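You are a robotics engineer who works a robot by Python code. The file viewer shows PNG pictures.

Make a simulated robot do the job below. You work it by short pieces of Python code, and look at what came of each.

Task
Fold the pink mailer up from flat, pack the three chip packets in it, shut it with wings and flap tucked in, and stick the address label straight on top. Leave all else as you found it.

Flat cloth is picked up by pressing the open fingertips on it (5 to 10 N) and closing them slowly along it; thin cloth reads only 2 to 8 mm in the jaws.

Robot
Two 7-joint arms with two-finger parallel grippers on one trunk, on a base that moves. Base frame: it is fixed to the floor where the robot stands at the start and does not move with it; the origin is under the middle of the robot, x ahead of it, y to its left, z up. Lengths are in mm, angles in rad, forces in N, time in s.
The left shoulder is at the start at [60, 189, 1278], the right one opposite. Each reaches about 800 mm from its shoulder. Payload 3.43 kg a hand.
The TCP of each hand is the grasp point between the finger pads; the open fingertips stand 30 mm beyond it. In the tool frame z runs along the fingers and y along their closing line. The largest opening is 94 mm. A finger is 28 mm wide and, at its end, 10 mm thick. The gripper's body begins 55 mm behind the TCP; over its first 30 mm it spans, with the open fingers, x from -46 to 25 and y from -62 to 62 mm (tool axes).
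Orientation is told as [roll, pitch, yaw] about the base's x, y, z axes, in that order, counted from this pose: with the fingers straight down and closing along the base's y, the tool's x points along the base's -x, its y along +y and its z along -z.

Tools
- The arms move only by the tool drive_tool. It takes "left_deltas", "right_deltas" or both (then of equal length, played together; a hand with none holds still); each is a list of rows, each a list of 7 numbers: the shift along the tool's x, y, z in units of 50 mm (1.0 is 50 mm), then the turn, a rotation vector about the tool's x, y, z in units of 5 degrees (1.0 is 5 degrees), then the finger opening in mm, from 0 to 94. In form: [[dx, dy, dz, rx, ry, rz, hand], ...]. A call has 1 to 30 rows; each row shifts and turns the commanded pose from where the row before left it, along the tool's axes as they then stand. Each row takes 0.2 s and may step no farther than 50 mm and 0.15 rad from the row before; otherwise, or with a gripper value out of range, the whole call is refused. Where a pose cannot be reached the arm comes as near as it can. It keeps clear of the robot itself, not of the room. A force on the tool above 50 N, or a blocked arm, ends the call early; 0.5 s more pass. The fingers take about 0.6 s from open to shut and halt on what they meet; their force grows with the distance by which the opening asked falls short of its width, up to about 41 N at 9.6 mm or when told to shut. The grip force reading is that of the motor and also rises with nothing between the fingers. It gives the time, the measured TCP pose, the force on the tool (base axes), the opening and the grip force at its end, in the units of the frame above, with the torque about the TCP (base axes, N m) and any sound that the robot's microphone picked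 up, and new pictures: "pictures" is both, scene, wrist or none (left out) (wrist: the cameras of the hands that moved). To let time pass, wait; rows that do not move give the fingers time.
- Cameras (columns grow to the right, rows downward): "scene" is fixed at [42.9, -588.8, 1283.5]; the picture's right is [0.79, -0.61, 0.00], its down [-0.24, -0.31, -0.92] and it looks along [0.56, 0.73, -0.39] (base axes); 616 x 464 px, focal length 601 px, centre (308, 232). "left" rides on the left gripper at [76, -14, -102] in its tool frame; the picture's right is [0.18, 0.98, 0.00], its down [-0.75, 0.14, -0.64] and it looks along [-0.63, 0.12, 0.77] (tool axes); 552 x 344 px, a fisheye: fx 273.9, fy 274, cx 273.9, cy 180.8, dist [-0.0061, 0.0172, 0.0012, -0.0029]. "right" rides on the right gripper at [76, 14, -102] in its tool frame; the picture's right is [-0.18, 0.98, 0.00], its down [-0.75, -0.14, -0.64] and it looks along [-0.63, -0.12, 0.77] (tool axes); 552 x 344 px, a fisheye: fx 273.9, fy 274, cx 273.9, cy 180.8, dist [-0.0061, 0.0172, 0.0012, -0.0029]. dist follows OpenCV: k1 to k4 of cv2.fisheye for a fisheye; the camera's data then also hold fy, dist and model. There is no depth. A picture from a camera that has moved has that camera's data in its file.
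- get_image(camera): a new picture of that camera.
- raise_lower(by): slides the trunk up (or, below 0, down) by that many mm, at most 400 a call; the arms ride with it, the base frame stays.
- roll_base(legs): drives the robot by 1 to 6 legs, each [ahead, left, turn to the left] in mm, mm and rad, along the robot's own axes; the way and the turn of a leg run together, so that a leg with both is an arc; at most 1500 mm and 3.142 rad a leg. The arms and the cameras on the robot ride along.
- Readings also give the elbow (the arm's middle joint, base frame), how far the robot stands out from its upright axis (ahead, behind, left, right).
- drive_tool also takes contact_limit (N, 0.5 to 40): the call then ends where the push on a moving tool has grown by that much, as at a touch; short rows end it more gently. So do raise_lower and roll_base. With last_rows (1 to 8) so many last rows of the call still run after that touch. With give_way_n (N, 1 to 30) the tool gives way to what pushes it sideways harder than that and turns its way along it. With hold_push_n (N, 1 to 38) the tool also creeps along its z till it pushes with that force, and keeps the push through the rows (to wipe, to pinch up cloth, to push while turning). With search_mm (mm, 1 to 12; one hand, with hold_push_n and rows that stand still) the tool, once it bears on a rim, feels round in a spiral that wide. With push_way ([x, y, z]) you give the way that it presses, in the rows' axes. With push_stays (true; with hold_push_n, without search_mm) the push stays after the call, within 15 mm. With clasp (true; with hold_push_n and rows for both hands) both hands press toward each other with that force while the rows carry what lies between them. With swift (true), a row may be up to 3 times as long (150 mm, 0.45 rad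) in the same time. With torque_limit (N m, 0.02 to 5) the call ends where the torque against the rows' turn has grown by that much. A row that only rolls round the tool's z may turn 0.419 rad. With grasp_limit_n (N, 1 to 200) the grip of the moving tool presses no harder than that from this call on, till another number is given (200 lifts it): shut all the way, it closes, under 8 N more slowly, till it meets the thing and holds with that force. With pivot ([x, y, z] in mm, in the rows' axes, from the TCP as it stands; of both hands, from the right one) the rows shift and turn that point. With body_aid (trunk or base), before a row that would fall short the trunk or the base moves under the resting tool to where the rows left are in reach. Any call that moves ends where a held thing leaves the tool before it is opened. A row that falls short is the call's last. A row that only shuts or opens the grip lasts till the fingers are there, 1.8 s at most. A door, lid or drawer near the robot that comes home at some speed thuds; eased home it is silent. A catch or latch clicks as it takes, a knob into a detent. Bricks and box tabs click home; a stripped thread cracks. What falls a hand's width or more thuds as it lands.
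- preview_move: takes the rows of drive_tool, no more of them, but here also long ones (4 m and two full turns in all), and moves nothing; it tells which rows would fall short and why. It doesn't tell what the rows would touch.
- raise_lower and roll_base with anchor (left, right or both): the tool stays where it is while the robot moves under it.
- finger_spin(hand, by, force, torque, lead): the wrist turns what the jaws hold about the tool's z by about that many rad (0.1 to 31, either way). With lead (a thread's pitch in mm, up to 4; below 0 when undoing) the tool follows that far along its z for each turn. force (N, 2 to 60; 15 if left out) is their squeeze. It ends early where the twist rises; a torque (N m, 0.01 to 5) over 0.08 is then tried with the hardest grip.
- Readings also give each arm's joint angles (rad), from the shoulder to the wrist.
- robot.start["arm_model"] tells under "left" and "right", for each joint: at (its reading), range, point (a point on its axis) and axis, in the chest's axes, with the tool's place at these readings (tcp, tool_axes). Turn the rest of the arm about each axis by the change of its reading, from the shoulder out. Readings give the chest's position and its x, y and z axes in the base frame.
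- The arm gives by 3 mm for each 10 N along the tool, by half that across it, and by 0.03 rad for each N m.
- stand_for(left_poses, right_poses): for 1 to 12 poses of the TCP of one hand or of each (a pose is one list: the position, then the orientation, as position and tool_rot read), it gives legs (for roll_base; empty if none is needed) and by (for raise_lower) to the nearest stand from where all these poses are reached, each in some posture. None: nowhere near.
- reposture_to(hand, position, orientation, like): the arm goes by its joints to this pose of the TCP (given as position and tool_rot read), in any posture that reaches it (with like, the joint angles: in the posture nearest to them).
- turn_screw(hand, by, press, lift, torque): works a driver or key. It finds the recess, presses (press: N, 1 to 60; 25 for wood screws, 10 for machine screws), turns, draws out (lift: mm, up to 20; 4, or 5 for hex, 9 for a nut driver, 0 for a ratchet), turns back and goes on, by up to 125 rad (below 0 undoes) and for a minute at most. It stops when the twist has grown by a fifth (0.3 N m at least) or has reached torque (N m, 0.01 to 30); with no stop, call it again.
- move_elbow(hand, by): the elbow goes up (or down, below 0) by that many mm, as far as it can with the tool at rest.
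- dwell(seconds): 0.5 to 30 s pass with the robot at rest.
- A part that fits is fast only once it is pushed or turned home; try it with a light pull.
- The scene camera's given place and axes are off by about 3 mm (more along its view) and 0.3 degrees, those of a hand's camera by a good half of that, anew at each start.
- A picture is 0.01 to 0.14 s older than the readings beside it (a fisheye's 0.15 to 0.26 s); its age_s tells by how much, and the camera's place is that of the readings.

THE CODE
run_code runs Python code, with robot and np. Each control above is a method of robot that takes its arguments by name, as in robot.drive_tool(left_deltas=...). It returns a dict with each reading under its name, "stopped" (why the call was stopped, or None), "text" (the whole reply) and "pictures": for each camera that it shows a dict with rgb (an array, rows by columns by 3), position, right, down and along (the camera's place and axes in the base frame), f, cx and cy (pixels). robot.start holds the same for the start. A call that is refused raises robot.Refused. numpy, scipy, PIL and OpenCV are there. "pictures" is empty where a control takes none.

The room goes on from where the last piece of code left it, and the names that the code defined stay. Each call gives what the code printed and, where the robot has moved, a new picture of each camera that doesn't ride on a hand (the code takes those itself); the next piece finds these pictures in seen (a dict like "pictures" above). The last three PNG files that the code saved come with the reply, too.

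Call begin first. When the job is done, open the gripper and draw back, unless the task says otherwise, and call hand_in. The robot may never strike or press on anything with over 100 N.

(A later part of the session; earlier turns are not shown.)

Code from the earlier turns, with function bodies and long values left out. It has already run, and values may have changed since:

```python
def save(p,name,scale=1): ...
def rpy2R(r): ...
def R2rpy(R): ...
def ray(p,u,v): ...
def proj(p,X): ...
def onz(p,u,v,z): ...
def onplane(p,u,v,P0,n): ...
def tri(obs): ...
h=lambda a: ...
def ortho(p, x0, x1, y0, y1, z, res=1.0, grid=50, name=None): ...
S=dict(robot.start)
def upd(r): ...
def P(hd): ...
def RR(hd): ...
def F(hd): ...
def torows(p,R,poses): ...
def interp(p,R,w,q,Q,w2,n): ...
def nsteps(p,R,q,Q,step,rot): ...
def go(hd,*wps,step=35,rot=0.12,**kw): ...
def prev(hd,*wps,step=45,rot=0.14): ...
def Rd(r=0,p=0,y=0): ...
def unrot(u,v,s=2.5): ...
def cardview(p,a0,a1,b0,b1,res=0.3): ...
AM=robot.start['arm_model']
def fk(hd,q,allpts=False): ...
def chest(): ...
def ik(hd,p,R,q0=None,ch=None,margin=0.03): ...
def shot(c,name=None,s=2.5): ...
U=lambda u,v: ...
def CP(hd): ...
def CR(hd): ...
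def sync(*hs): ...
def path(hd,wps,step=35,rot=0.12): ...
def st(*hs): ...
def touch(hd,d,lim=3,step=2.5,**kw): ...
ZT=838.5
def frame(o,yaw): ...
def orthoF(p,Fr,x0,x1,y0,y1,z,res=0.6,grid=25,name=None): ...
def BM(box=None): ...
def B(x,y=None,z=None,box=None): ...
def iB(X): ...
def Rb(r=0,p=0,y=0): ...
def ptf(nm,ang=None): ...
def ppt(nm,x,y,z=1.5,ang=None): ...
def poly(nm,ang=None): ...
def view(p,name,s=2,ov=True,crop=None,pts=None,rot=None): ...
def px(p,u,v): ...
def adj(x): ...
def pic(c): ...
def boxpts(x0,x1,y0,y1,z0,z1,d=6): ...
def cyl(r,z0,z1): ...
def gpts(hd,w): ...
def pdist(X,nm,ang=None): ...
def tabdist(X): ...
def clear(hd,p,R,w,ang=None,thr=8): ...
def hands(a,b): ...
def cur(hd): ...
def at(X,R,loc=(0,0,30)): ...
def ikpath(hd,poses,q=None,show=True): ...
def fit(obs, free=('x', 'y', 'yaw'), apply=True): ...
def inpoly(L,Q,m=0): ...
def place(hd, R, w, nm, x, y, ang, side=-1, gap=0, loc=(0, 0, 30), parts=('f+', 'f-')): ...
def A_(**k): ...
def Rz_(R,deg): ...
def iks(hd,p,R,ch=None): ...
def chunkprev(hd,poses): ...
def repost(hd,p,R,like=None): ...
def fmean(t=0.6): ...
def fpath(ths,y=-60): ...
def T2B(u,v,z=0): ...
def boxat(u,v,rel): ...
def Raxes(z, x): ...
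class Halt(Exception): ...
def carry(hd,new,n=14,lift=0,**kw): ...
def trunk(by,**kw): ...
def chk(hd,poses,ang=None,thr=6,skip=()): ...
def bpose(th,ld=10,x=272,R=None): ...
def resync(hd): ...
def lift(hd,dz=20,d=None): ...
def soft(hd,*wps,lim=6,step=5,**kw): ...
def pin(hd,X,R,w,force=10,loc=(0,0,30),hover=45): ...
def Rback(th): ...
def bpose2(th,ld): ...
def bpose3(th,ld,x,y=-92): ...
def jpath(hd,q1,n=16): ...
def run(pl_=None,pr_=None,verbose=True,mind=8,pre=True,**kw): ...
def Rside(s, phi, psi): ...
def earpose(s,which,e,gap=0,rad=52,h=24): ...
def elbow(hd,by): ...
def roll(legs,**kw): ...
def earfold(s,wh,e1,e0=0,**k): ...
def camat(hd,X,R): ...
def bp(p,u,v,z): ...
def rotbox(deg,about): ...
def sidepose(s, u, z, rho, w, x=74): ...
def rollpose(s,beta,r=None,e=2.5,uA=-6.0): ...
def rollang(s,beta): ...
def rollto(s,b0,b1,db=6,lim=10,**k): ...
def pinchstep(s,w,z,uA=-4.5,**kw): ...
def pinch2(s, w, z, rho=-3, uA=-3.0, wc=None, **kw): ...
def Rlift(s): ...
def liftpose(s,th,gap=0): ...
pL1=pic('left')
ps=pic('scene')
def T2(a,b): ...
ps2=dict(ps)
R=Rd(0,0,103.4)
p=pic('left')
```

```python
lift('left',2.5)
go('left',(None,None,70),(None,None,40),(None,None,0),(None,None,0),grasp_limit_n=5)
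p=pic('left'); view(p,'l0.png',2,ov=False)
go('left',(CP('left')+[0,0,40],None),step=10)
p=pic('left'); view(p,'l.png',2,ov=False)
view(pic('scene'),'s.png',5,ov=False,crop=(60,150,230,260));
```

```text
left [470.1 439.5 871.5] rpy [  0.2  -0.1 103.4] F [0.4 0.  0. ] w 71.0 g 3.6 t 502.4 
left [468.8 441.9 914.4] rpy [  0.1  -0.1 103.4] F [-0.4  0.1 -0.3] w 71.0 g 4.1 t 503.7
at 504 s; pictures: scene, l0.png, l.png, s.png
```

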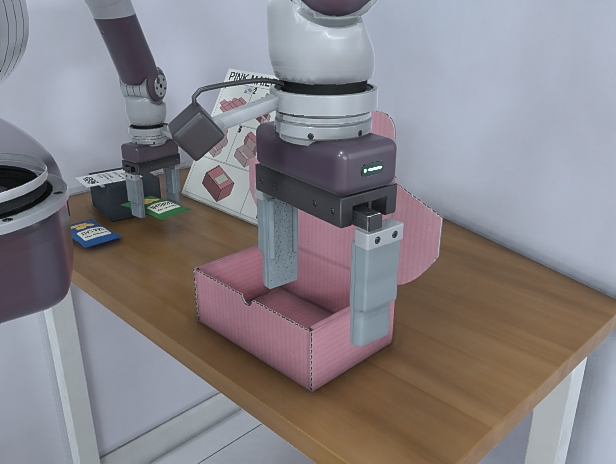

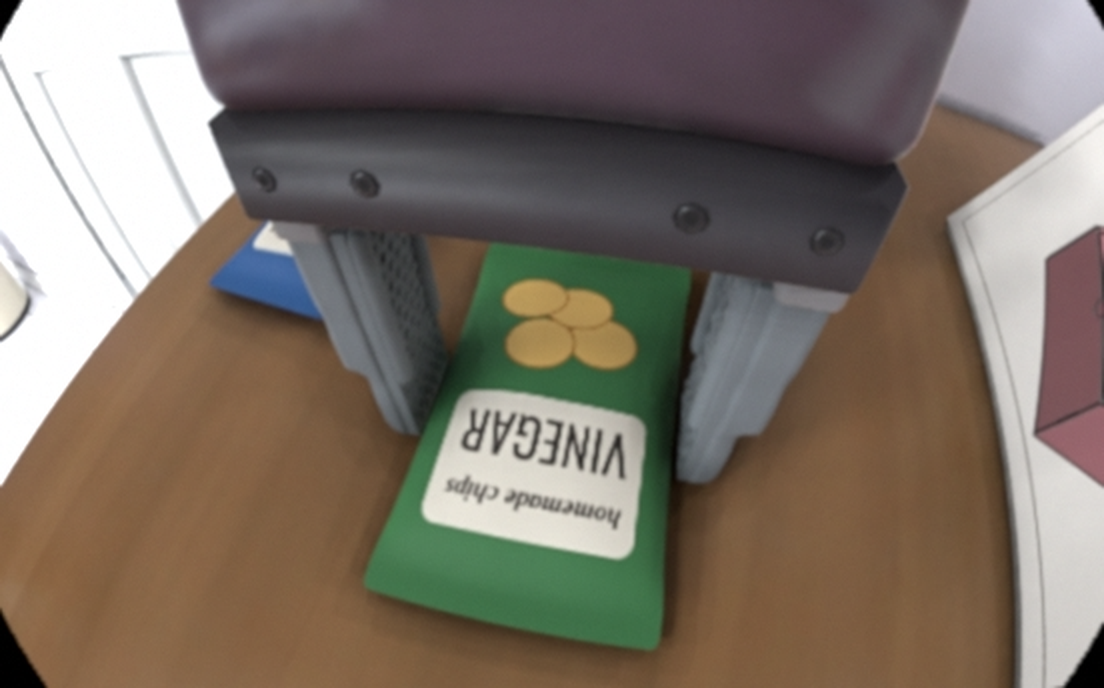

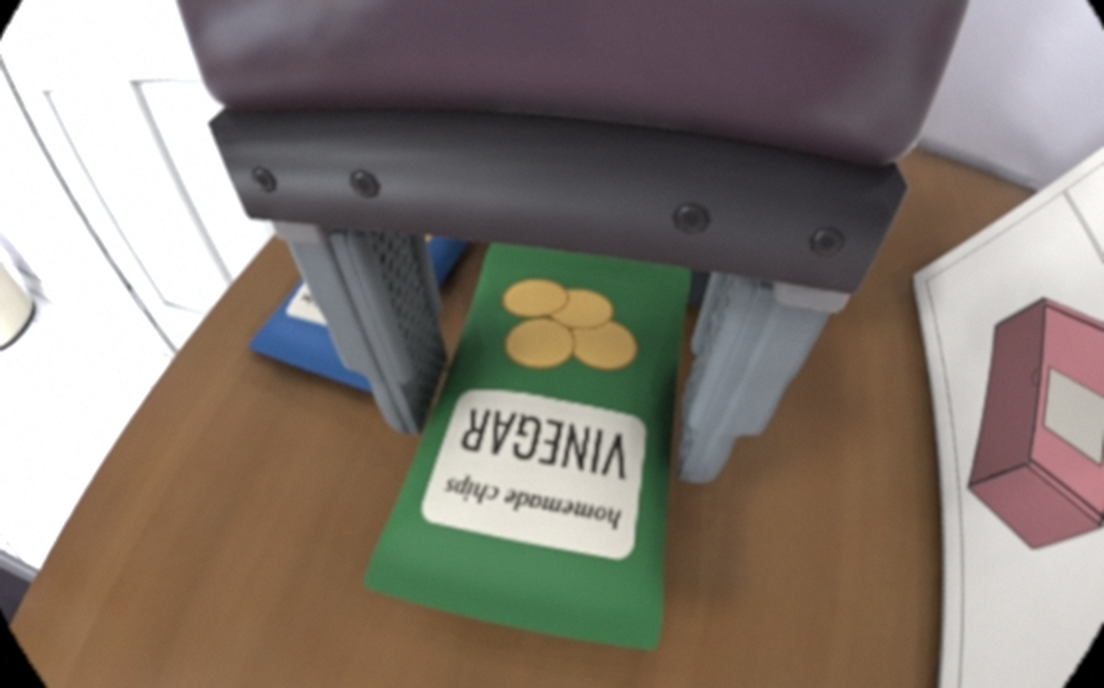

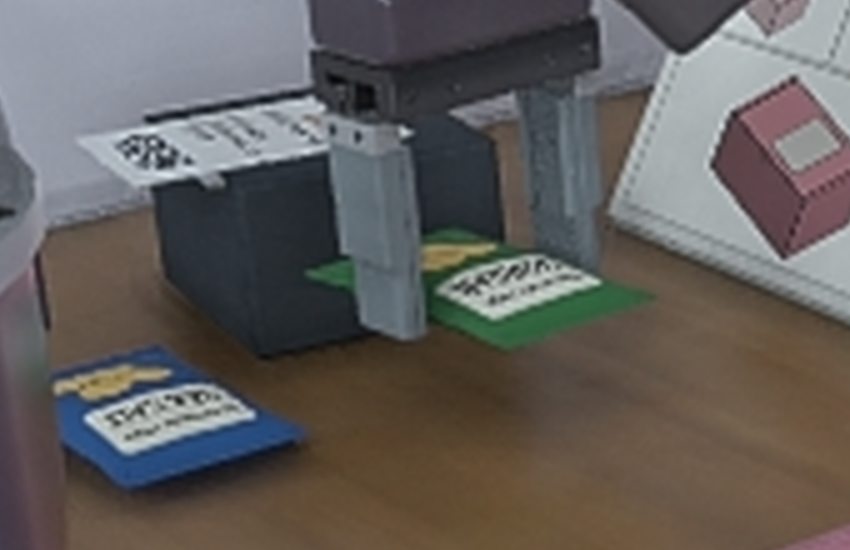

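```python
Rv=Rb(0,0,0)
ps_=path('left',[(np.array([440,400,1010]),None),(np.array([400,250,1010]),Rv),(B(50,0,172),Rv),(B(76,-44,150),Rv)],step=30)
chk('left',ps_,thr=15); ikpath('left',ps_)
run(ps_,None)
p=pic('left'); view(p,'l.png',2)
```

```text
left rows 29 near: []
left worst 0.0 last q [-0.55, 0.97, 0.06, 1.57, -0.0, 0.53, 0.68]
left [468.  -47.9 987. ] rpy [0.1 0.1 7.5] F [-0.9  0.3  0.3] w 71.0 g 3.7 t 510.4
at 510 s; pictures: scene, l.png
```

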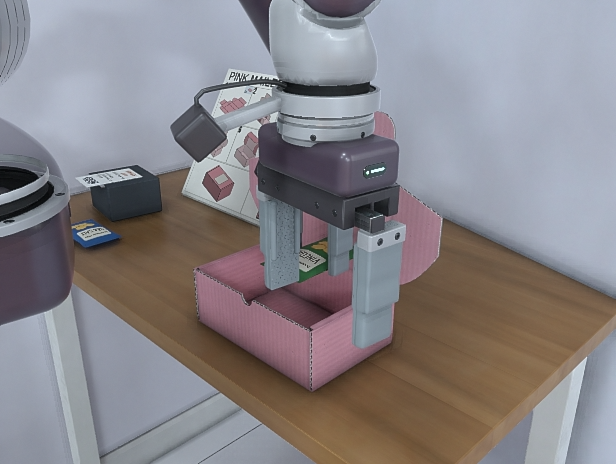

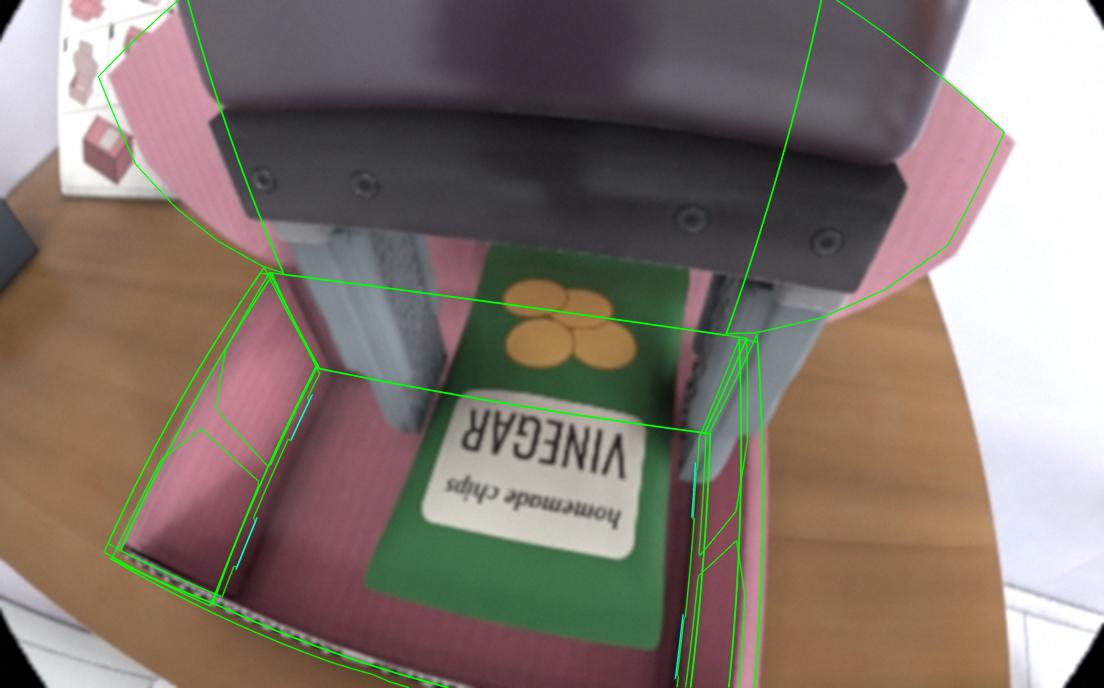

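```python
fit([(p,107,72,'wL',340,174,3),(p,1014,143,'wR',340,-174,3),(p,955,256,'wR',292,-174,3),(p,330,372,'base',145,105,3),(p,238,595,'base',3,105,3)],free=('x','y','yaw','lid'))
for u,v in [(365,586),(660,648)]:
    print(iB(onz(p,*px(p,u,v),P('left')[2]-21)))
print(iB(P('left')))
print(clear('left',B(78,-45,37),Rb(),82,thr=12))
view(p,'l.png',2);
```

```text
fit [389.9 -15.5] 6.8 {'lid': -1.4} res [0.7 1.6 2.1 2.6 3.6]
[ 15.9  -8.3 127.5]
[ 16.3 -75.5 127.5]
[ 73.7 -41.4 148.5]
['f+/table 7', 'f+/base 4', 'f-/table 7', 'f-/base 4', 'f-/feR 9', 'f-/beR 9', 'f-/sR 6', 'f-/iR 6', 'body/beR 11', 'body/oR 11', 'body/sR 8', 'body/iR 8']
at 510 s; pictures: l.png
```

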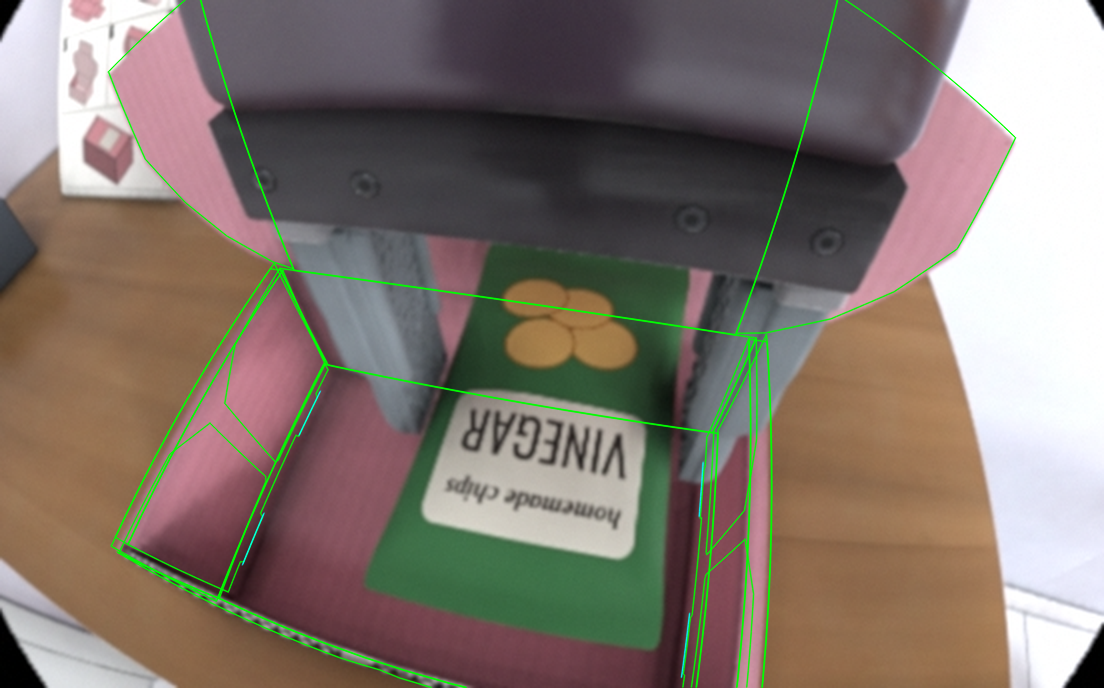

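```python
Rv=Rb()
go('left',(B(75,-44,125),Rv),step=15,verbose=False)
try: soft('left',(B(75,-44,33),Rv),lim=2.5,step=5)
except Halt as e: print(e)
print(iB(P('left')))
p=pic('left'); view(p,'l.png',2);
```

```text
left [468.6 -49.2 875.4] rpy [0.1 0.2 7. ] F [-0.6  0.6  0.7] w 71.0 g 4.0 t 515.8 STOP:stopped in row 19 (left hand): the force on the tool changed by as much as was asked; the 
[ 74.2 -42.8  36.9]
at 516 s; pictures: scene, l.png
```

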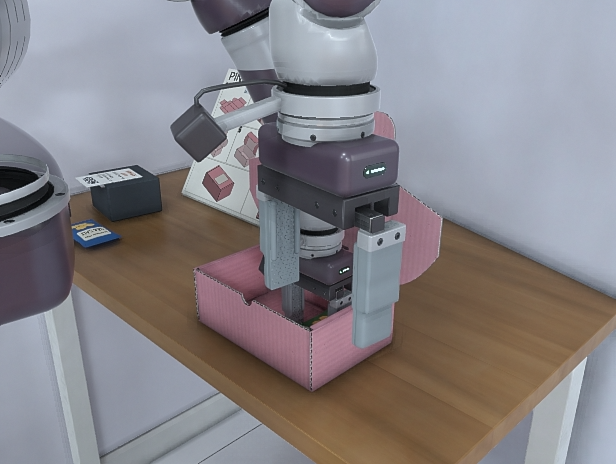

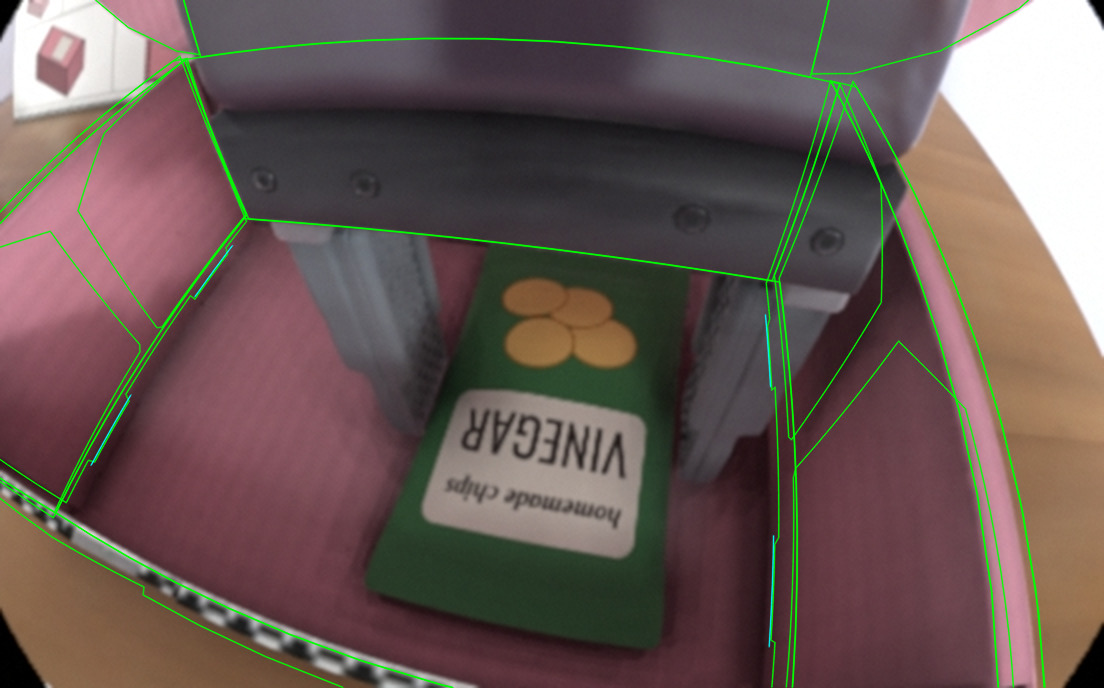

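```python
go('left',(CP('left')+[0,0,1],None,80),(None,None,80),verbose=False)
go('left',(B(75,-44,150),None,80),step=20,verbose=False)
p=pic('left'); view(p,'l0.png',2)
R=Rd(0,0,96.3)
ps_=path('left',[(B(45,0,175),None,94),(np.array([380,250,1010]),None),(np.array([357,480,1010]),R),(np.array([357,495,955]),R)],step=35)
chk('left',ps_,thr=15); run(ps_,None)
p=pic('left'); view(p,'l.png',2,ov=False)
ortho(p,270,450,400,600,ZT+11,0.25,20,'o.png');
```

```text
left rows 25 near: []
left [357.8 496.  955.2] rpy [-0.4 -0.2 96.1] F [ 0.5  0.1 -0.4] w 93.8 g 0.0 t 523.7
at 524 s; pictures: scene, l0.png, l.png, o.png
```

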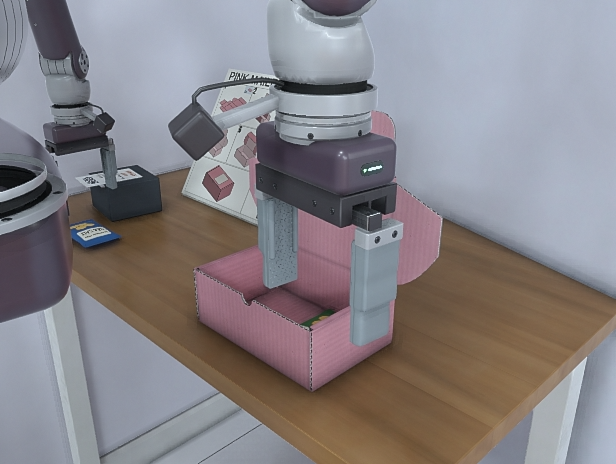

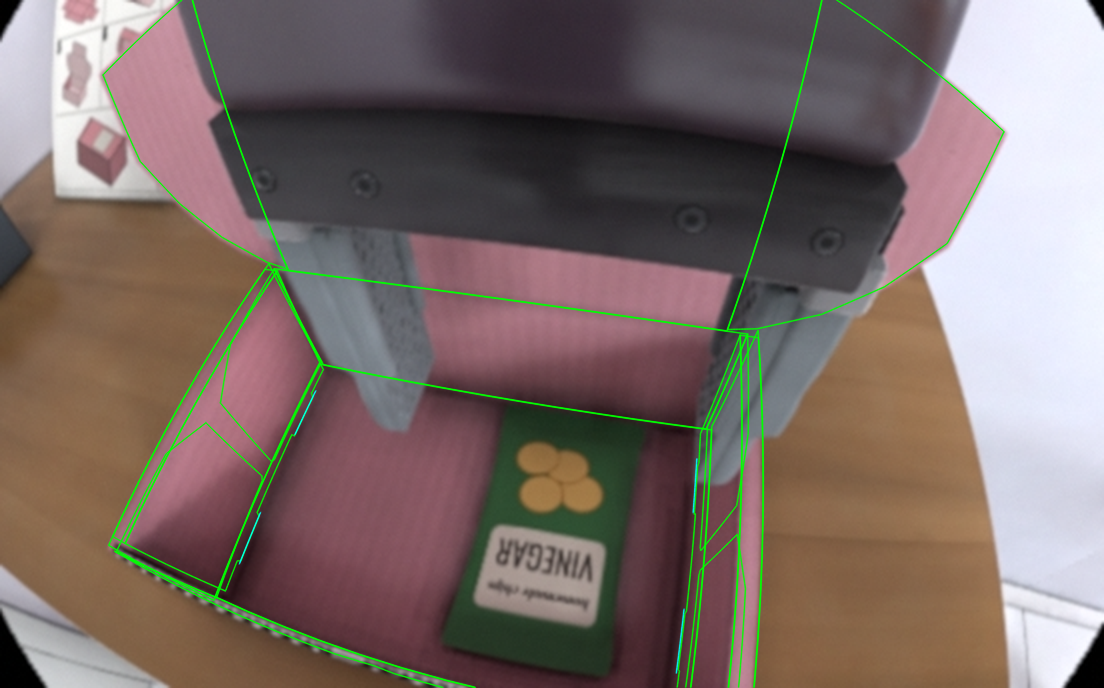

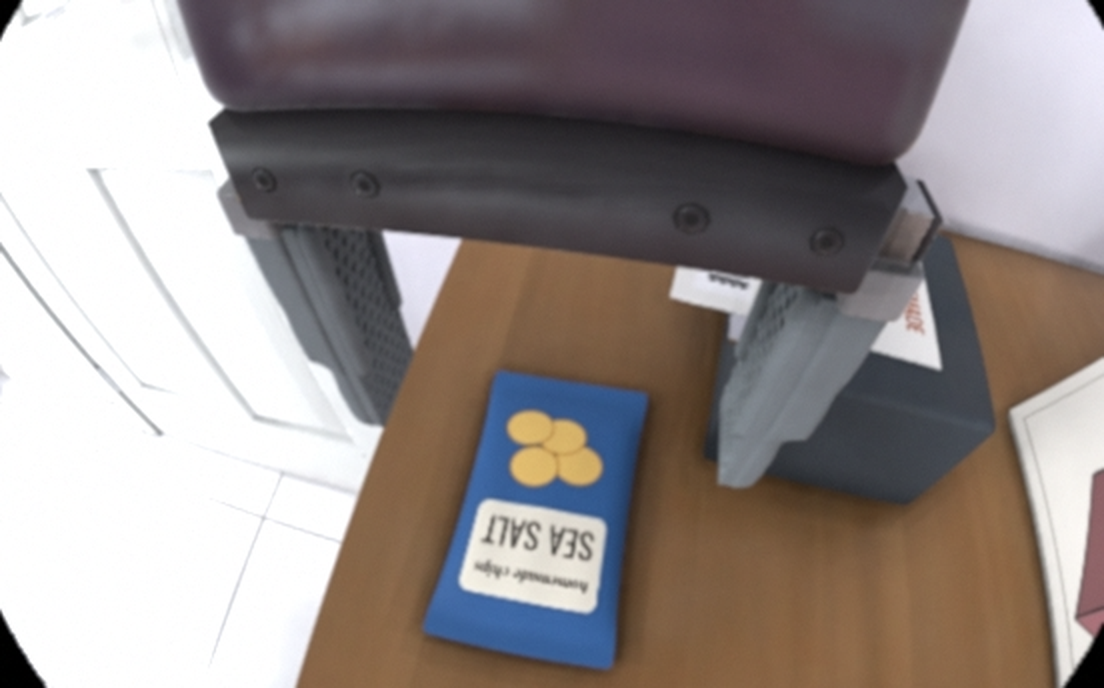

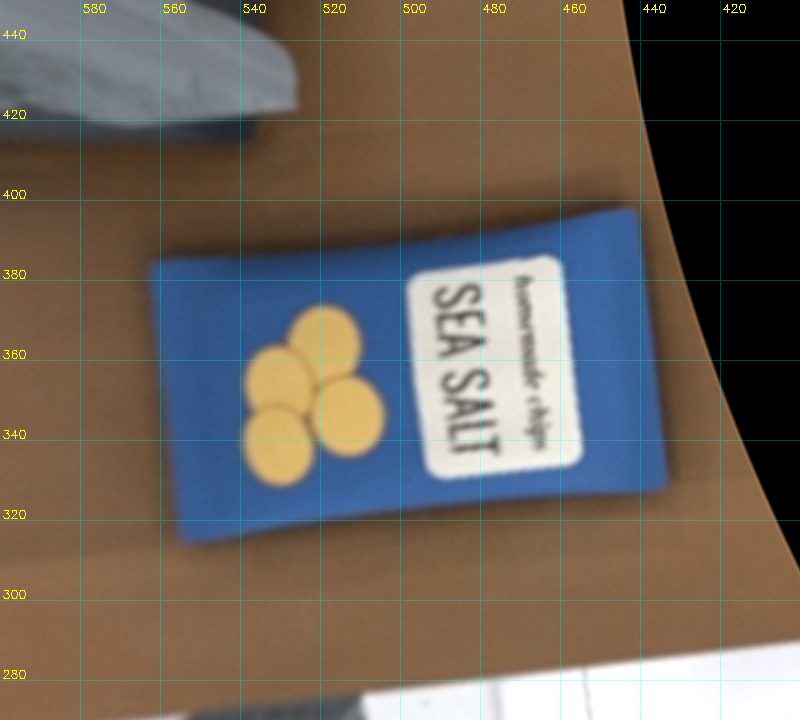

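```python
pB=p
T2((pL1,307,471),(pB,671,298)); T2((pL1,412,304),(pB,941,368))
go('left',(np.array([356,497,895]),R,88),step=15,verbose=False)
try: soft('left',(np.array([356,497,866]),R,88),lim=3,step=3)
except Halt as e: print(e)
lift('left',2.5)
go('left',(None,None,70),(None,None,40),(None,None,0),(None,None,0),grasp_limit_n=5)
go('left',(CP('left')+[0,0,20],None),(CP('left')+[4,-50,30],None),step=10)
p=pic('left'); view(p,'l.png',2,ov=False)
```

```text
[384.2 558.4 917.6] [0.0, 0.0]
[491.5 553.  922.4] [1.3, 1.3]
left [359.2 497.8 869.9] rpy [ 0.   0.2 96.1] F [ 0.2 -0.2  0.7] w 88.0 g 0.0 t 527.9 STOP:stopped in row 10 (left hand): the force on the tool changed by as much as was asked; the 
left [359.7 499.  873.6] rpy [ 0.   0.1 96.1] F [ 0.4 -0.5  0.6] w 70.6 g 5.6 t 530.3 
left [363.2 445.7 902.2] rpy [ 0.  -0.1 96.1] F [ 0.4 -1.  -0.4] w 70.6 g 5.5 t 532.4
at 532 s; pictures: scene, l.png
```

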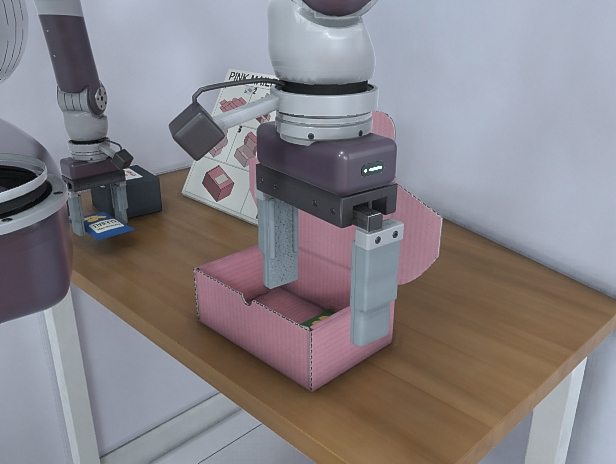

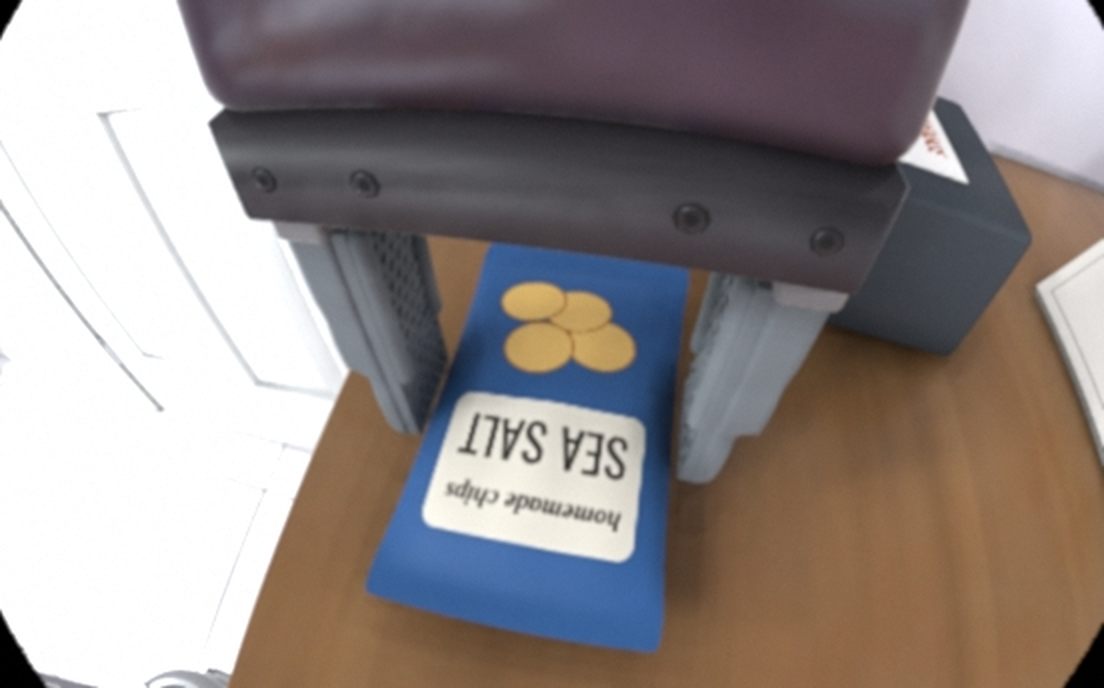

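```python
Rv=Rb()
ps_=path('left',[(np.array([363,420,1010]),None),(np.array([390,250,1010]),Rv),(B(50,44,172),Rv),(B(75,44,135),Rv)],step=30)
chk('left',ps_,thr=15); run(ps_,None)
p=pic('left'); view(p,'l.png',2)
for u,v in [(367,590),(658,652)]:
    print(iB(onz(p,*px(p,u,v),P('left')[2]-21)))
```

```text
left rows 27 near: []
left [461.3  34.7 972.3] rpy [-0.1 -0.2  6.9] F [0.7 0.4 0.5] w 70.6 g 5.4 t 538.8 
[ 17.2  72.  112.8]
[ 16.8   6.2 112.8]
at 539 s; pictures: scene, l.png
```

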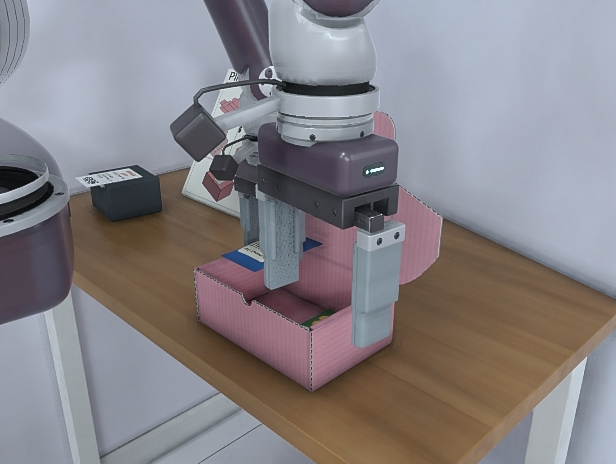

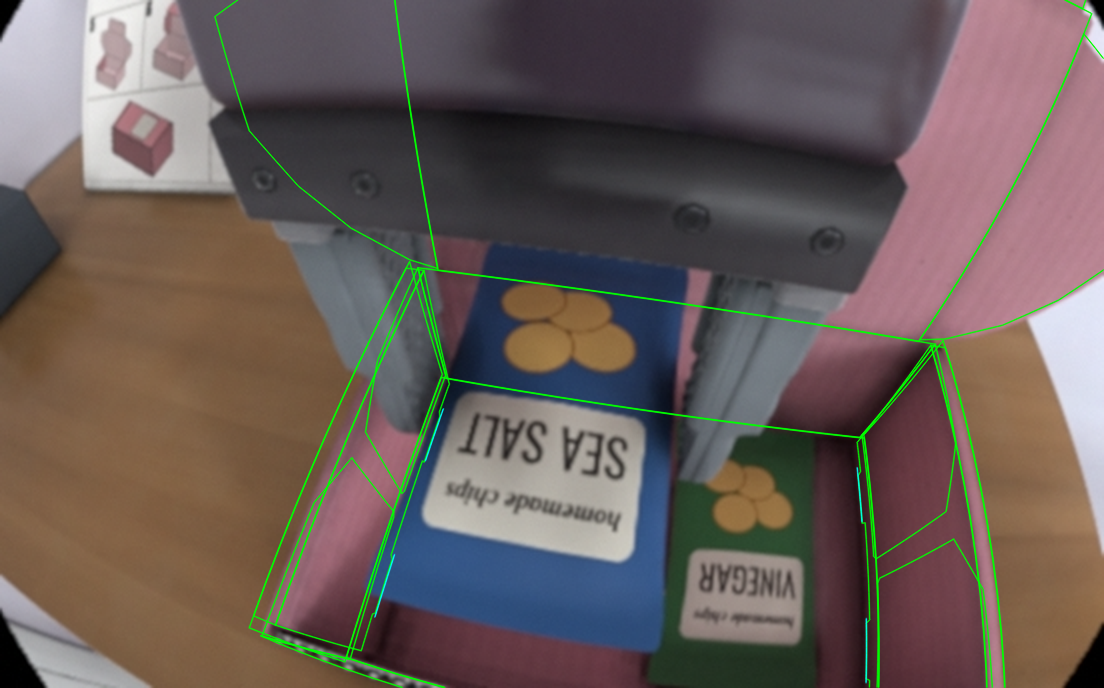

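```python
print(bp(p,648,682,14))
try: soft('left',(B(75,44,33),Rv),lim=2.5,step=5)
except Halt as e: print(e)
print(iB(P('left')))
p=pic('left'); view(p,'l0.png',2);
if iB(P('left'))[2]<41:
    go('left',(CP('left')+[0,0,1],None,77),(None,None,77),verbose=False)
    go('left',(B(75,42,150),None,77),step=20,verbose=False)
    go('left',(B(50,10,175),None,94),verbose=False)
    p=pic('left'); view(p,'l.png',2)
```

```text
[16.9 -7.5 14. ]
left [460.   36.5 874.9] rpy [-0.1 -0.2  6.9] F [0.1 0.8 0.5] w 70.6 g 5.8 t 543.7 STOP:stopped in row 21 (left hand): the force on the tool changed by as much as was asked; the 
[75.8 43.3 36.4]
at 547 s; pictures: scene, l0.png, l.png
```

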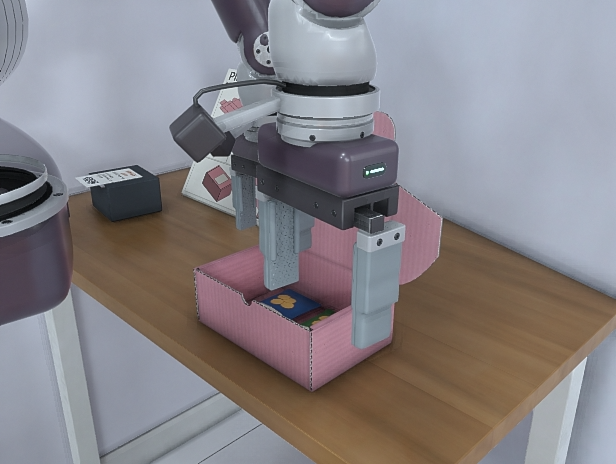

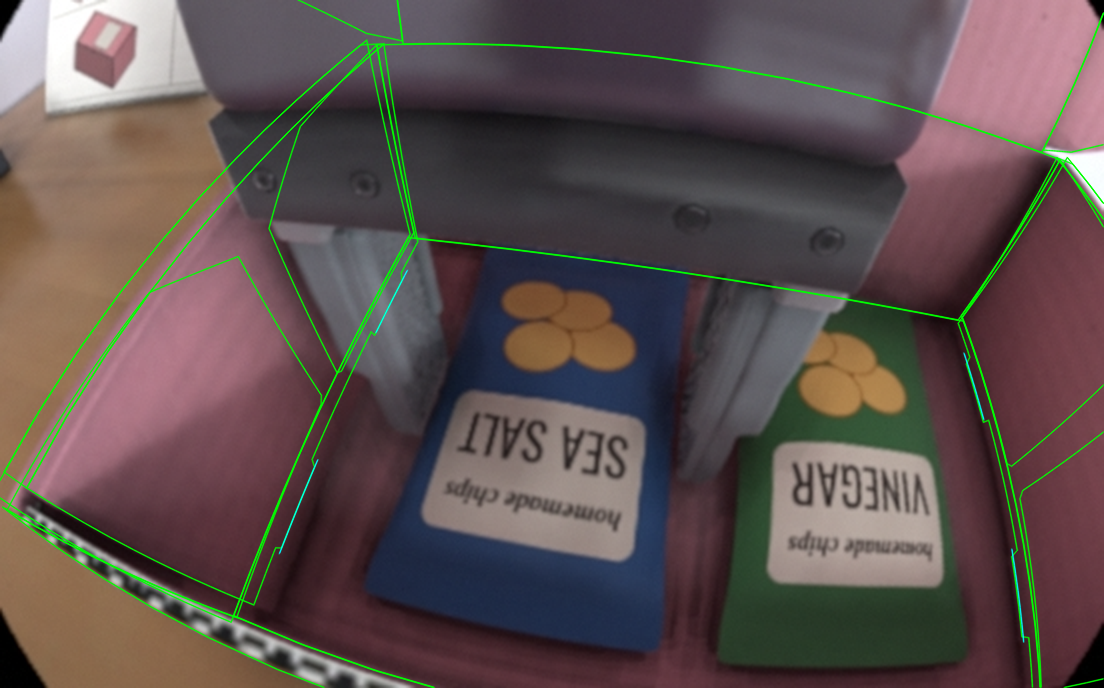

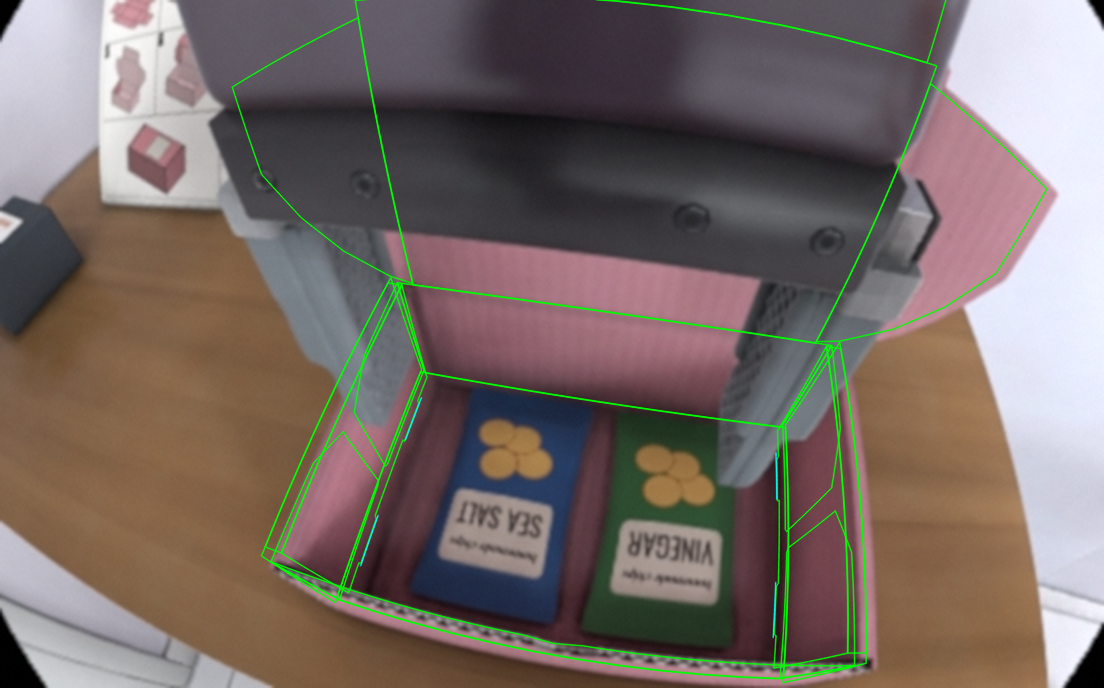

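```python
print({k:(v if not isinstance(v,dict) else '...') for k,v in S.items() if k not in('text','pictures')})
print(S['text'][:1800])
```

```text
{'stopped': None, 't': 547.0, 'left_position': [437.1, -0.9, 1013.4], 'left_tool_rot': [0.001, -0.003, 0.119], 'left_force': [0.2, -0.3, 0.4], 'left_moment': [0.0, -0.02, -0.02], 'left_width': 93.3, 'left_grip_force': 0.0, 'left_joint angles': [-0.485, 0.667, 0.36, 1.658, -0.007, 0.454, 0.613], 'left_elbow': [304.2, 70.8, 1447.5], 'right_position': [290.2, -283.0, 1090.8], 'right_tool_rot': [0.005, 0.003, 0.001], 'right_force': [0.5, 0.2, 0.0], 'right_moment': [-0.01, -0.01, 0.0], 'right_width': 94.0, 'right_grip_force': 0.0, 'right_joint angles': [0.419, 0.086, 0.447, 2.337, 0.009, 0.272, -0.429], 'right_elbow': [193.2, -240.6, 1546.6], 'trunk travel left (down, up)': [-842.0, 148.0], 'robot x, y, heading': [20.0, 2.2, 0.003], 'stands out': [471.0, 237.0, 276.0, 345.0], 'chest position': [20.6, -1.1, 1268.8], 'chest axes': [[1.0, 0.0001, -0.0011], [-0.0001, 1.0, 0.0011], [0.0011, -0.0011, 1.0]], 'arm_model': '...', "left joints allow a turn about the tool's z of": [3.491, -2.269], 'left hand out of reach, approached as far as the arm can': 'row 1', "right joints allow a turn about the tool's z of": [3.491, -2.618], 'stopped in row 8 (right hand)': "the force on the tool changed by as much as was asked; the commanded pose now lies on the row's line, as far along as the tool got", 'left_mean force': [-0.2, -0.09, 0.21], 'right_mean force': [0.06, 0.09, -0.29], 'stopped in row 7 (right hand)': "the force on the tool changed by as much as was asked; the commanded pose now lies on the row's line, as far along as the tool got", 'bad': False, 'stopped in row 6 (left hand)': "the force on the tool changed by as much as was asked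; the commanded pose now lies on the row's line, as far along as the tool got", 'stopped in row 4 (left hand)': "the force on the tool changed by as much as was asked; the commanded pose now lies on the row's line, as far along as the tool got", 'left_still pressing with': 14, 'stopped in row 5 (left hand)': "the force on the tool changed by as much as was asked; the commanded pose now lies on the row's line, as far along as the tool got", 'stops so far': '2, the hardest at 70 N', 'stopped in row 1 (right hand)': "the arm was blocked (arm near the robot's body); the commanded pose is now the measured one", 'stopped in row 3 (left hand)': "the force on the tool changed by as much as was asked; the commanded pose now lies on the row's line, as far along as the tool got", 'right hand out of reach, approached as far as the arm can': 'row 1', 'stopped in row 19 (left hand)': "the force on the tool changed by as much as was asked; the commanded pose now lies on the row's line, as far along as the tool got", 'stopped in row 9 (left hand)': "the force on the tool changed by as much as was asked; the commanded pose now lies on the row's line, as far along as the tool got", 'stopped in row 7 (left hand)': "the force on the tool changed by as much as was asked; the commanded pose now lies on the row's line, as far along as the tool got", 'stopped in row 8 (left hand)': "the force on the tool changed by as much as was asked; the commanded pose now lies on the row's line, as far along as the tool got", 'stopped in row 4 (right hand)': "the force on the tool changed by as much as was asked; the commanded pose now lies on the row's line, as far along as the tool got", 'heard': 'click, click', 'right_still pressing with': 14, 'stopped in row 12 (left hand)': "the force on the tool changed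 by as much as was asked; the commanded pose now lies on the row's line, as far along as the tool got", 'stopped in row 10 (left hand)': "the force on the tool changed by as much as was asked; the commanded pose now lies on the row's line, as far along as the tool got", 'stopped in row 21 (left hand)': "the force on the tool changed by as much as was asked; the commanded pose now lies on the row's line, as far along as the tool got"}
t: 547.0
left_position: [437.1, -0.9, 1013.4]
left_tool_rot: [0.001, -0.003, 0.119]
left_force: [0.2, -0.3, 0.4]
left_moment: [0.0, -0.02, -0.02]
left_width: 93.3
left_grip_force: 0.0
left_joint angles: [-0.485, 0.667, 0.36, 1.658, -0.007, 0.454, 0.613]
left_elbow: [304.2, 70.8, 1447.5]
right_position: [290.2, -283.0, 1090.8]
right_tool_rot: [0.005, 0.003, 0.001]
right_force: [0.5, 0.2, 0.0]
right_moment: [-0.01, -0.01, 0.0]
right_width: 94.0
right_grip_force: 0.0
right_joint angles: [0.419, 0.086, 0.447, 2.337, 0.009, 0.272, -0.429]
right_elbow: [193.2, -240.6, 1546.6]
left joints allow a turn about the tool's z of: [3.491, -2.269]
trunk travel left (down, up): [-842.0, 148.0]
robot x, y, heading: [20.0, 2.2, 0.003]
stands out: [471.0, 237.0, 276.0, 345.0]
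chest position: [20.6, -1.1, 1268.8]
chest axes: [[1.0, 0.0001, -0.0011], [-0.0001, 1.0, 0.0011], [0.0011, -0.0011, 1.0]]
stops so far: 2, the hardest at 70 N
at 547 s; pictures: none, as the robot has not moved
```

```python
go('left',(B(20,30,200),None,94),(np.array([340,200,1100]),Rd(0,0,0),94),verbose=False)
trunk(130)
roll([[100,250,0]])
R=Rd(0,-15,25)
ps_=path('left',[(np.array([560,480,1300]),None),(np.array([760,580,1290]),R)])
ikpath('left',ps_); chunkprev('left',ps_)
```

```text
[21.4, -0.3, 1398.5] None
left [ 341.   199.6 1230.2] rpy [ 0.1 -0.2  0.1] F [-0.2 -0.4 -0.2] w 93.3 g 0.1 t 551.1 
right [ 291.1 -282.  1218.1] rpy [0.3 0.2 0.1] F [ 0.3 -0.9 -0.2] w 94.0 g 0.0 t 551.1 
[118.5, 252.8, -0.008] [121.5, 256.2, 1397.5] None
left [ 440.6  454.5 1229.9] rpy [ 0.1  0.  -0.4] F [ 0.3 -0.8 -0.3] w 93.3 g 0.1 t 553.5 
right [ 389.9  -28.3 1219.6] rpy [ 0.   0.  -0.1] F [-0.2 -0.4  0.6] w 94.0 g 0.1 t 553.5 
left worst 0.3 last q [0.22, 1.05, -0.21, 1.12, -0.07, 0.93, 0.26]
every row is in reach
at 554 s; pictures: scene
```

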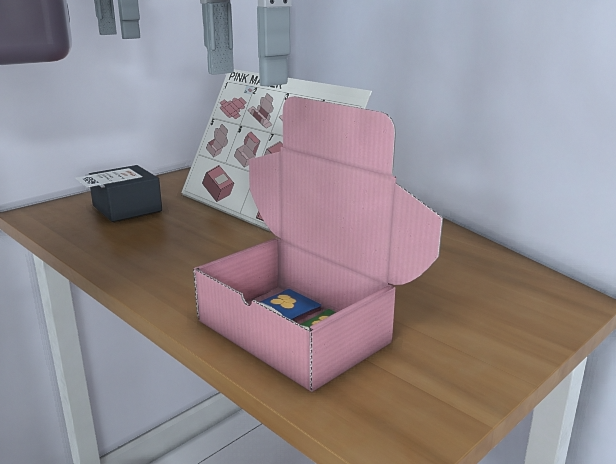

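```python
pA=pic('left'); view(pA,'l0.png',2,ov=False)
run(ps_,None); print(S['left_elbow'],S['stands out'])
pC=pic('left'); view(pC,'l.png',2,ov=False)
```

```text
left [ 760.8  577.  1291. ] rpy [ -0.2 -15.1  25.2] F [ 0.1  0.8 -0.3] w 93.3 g 0.0 t 557.1 
[450.9, 499.9, 1556.1] [682.0, 246.0, 388.0, 344.0]
at 557 s; pictures: scene, l0.png, l.png
```

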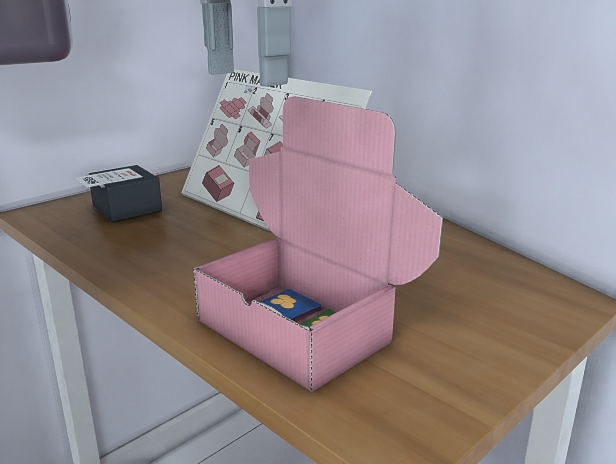

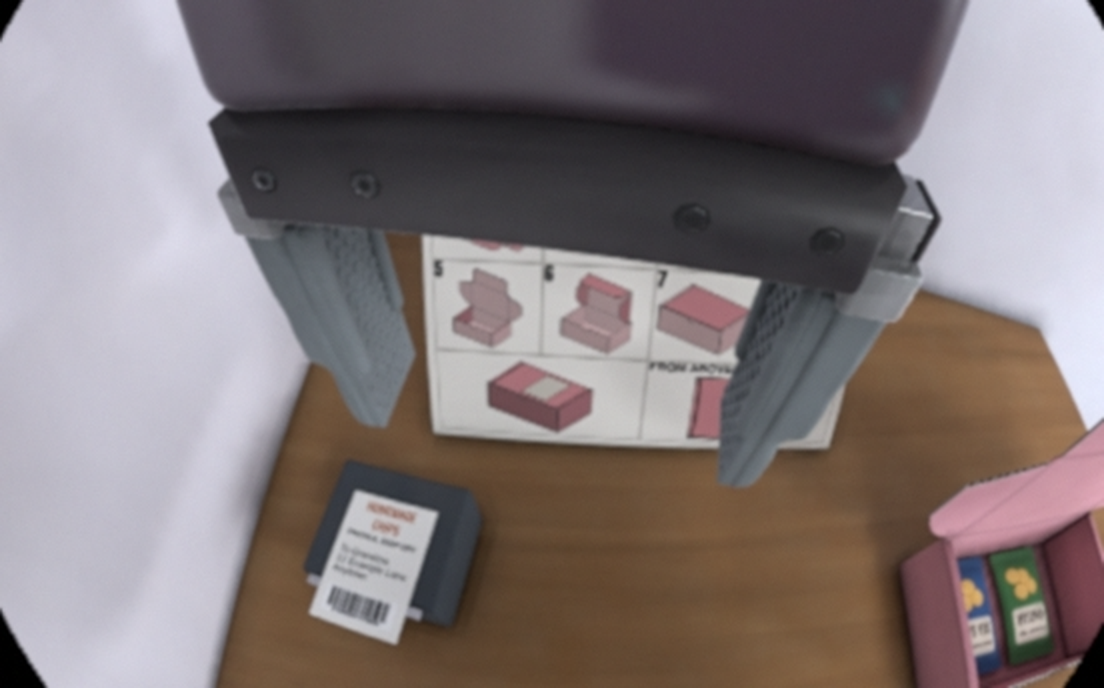

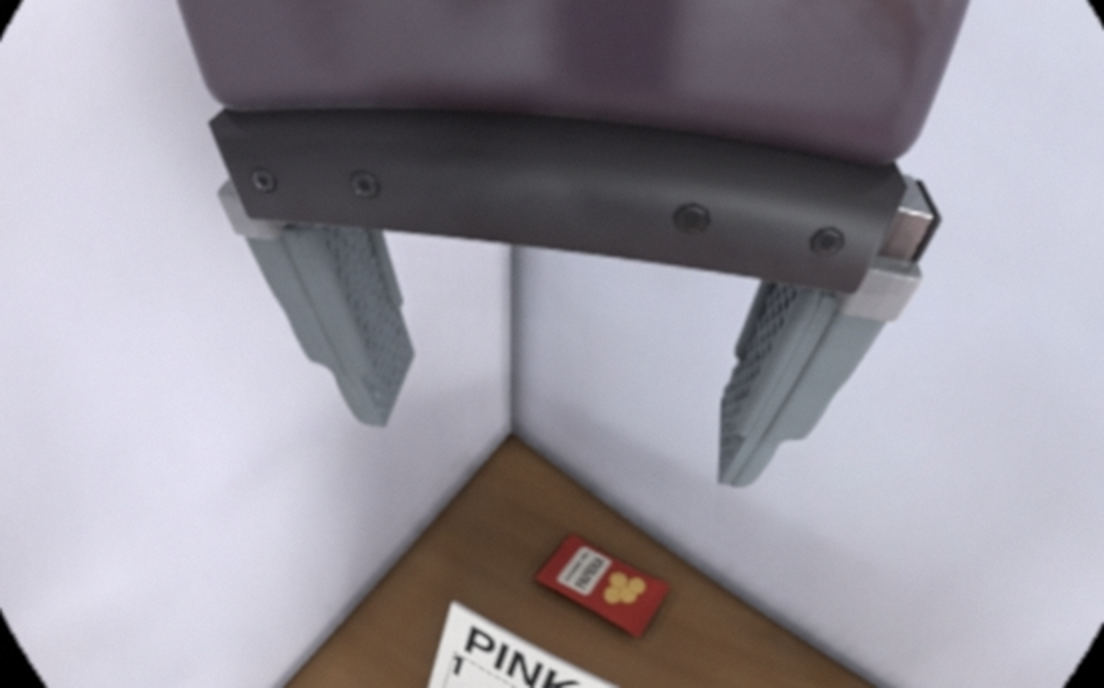

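```python
for u,v in [(534,579),(571,533),(671,584),(640,638)]: print(onz(pC,*px(pC,u,v),ZT+11))
print('corner',onz(pC,*px(pC,513,432),ZT), onz(pC,*px(pC,285,686),ZT), onz(pC,*px(pC,880,686),ZT))
print('wall L',onz(pA,*px(pA,218,686),ZT), onz(pA,*px(pA,308,368),ZT))
print('card bottom',onz(pA,*px(pA,432,433),ZT+3), onz(pA,*px(pA,830,448),ZT+3))
go('left',(np.array([790,500,1290]),Rd(0,-15,20)))
pD=pic('left'); view(pD,'l.png',2,ov=False)
ps=pic('scene'); view(ps,'s.png',2,ov=False)
ortho(pC,750,1150,450,850,ZT+11,0.5,50,'o.png');
```

```text
[903.9 678.2 849.5]
[975.7 680.7 849.5]
[981.7 556.6 849.5]
[908.9 552.7 849.5]
corner [1067.   834.5  838.5] [646.  787.4 838.5] [986.9 293.8 838.5]
wall L [290.3 740.8 838.5] [656.  787.  838.5]
card bottom [605.5 610.2 841.5] [653.5 189.2 841.5]
Traceback (most recent call last):
  File "code122", line 6, in <module>
    go('left',(np.array([790,500,1290]),Rd(0,-15,20)))
    ~~^^^^^^^^^^^^^^^^^^^^^^^^^^^^^^^^^^^^^^^^^^^^^^^^
  File "code4", line 52, in go
    return run(ps_ if hd=='left' else None, ps_ if hd=='right' else None,**kw)
  File "code55", line 9, in run
    if 'every row is in reach' not in t: raise Halt('preview: '+t)
                                         ^^^^^^^^^^^^^^^^^^^^^^^^^
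Halt: preview: left hand would fall short: row 2, 3 (row 2: joint 6 at its end (1 is at the shoulder); short by 10.0 mm and 0.017 rad; no clear posture reaches the last pose from here; it does with the base 100.0 mm ahead and 0.0 to the left; it does with the tool turned by [0.227, -0.105, 0.052] rad about the base axes; with body_aid the robot looks for a place from which the rows are in reach)
at 557 s; pictures: scene
```

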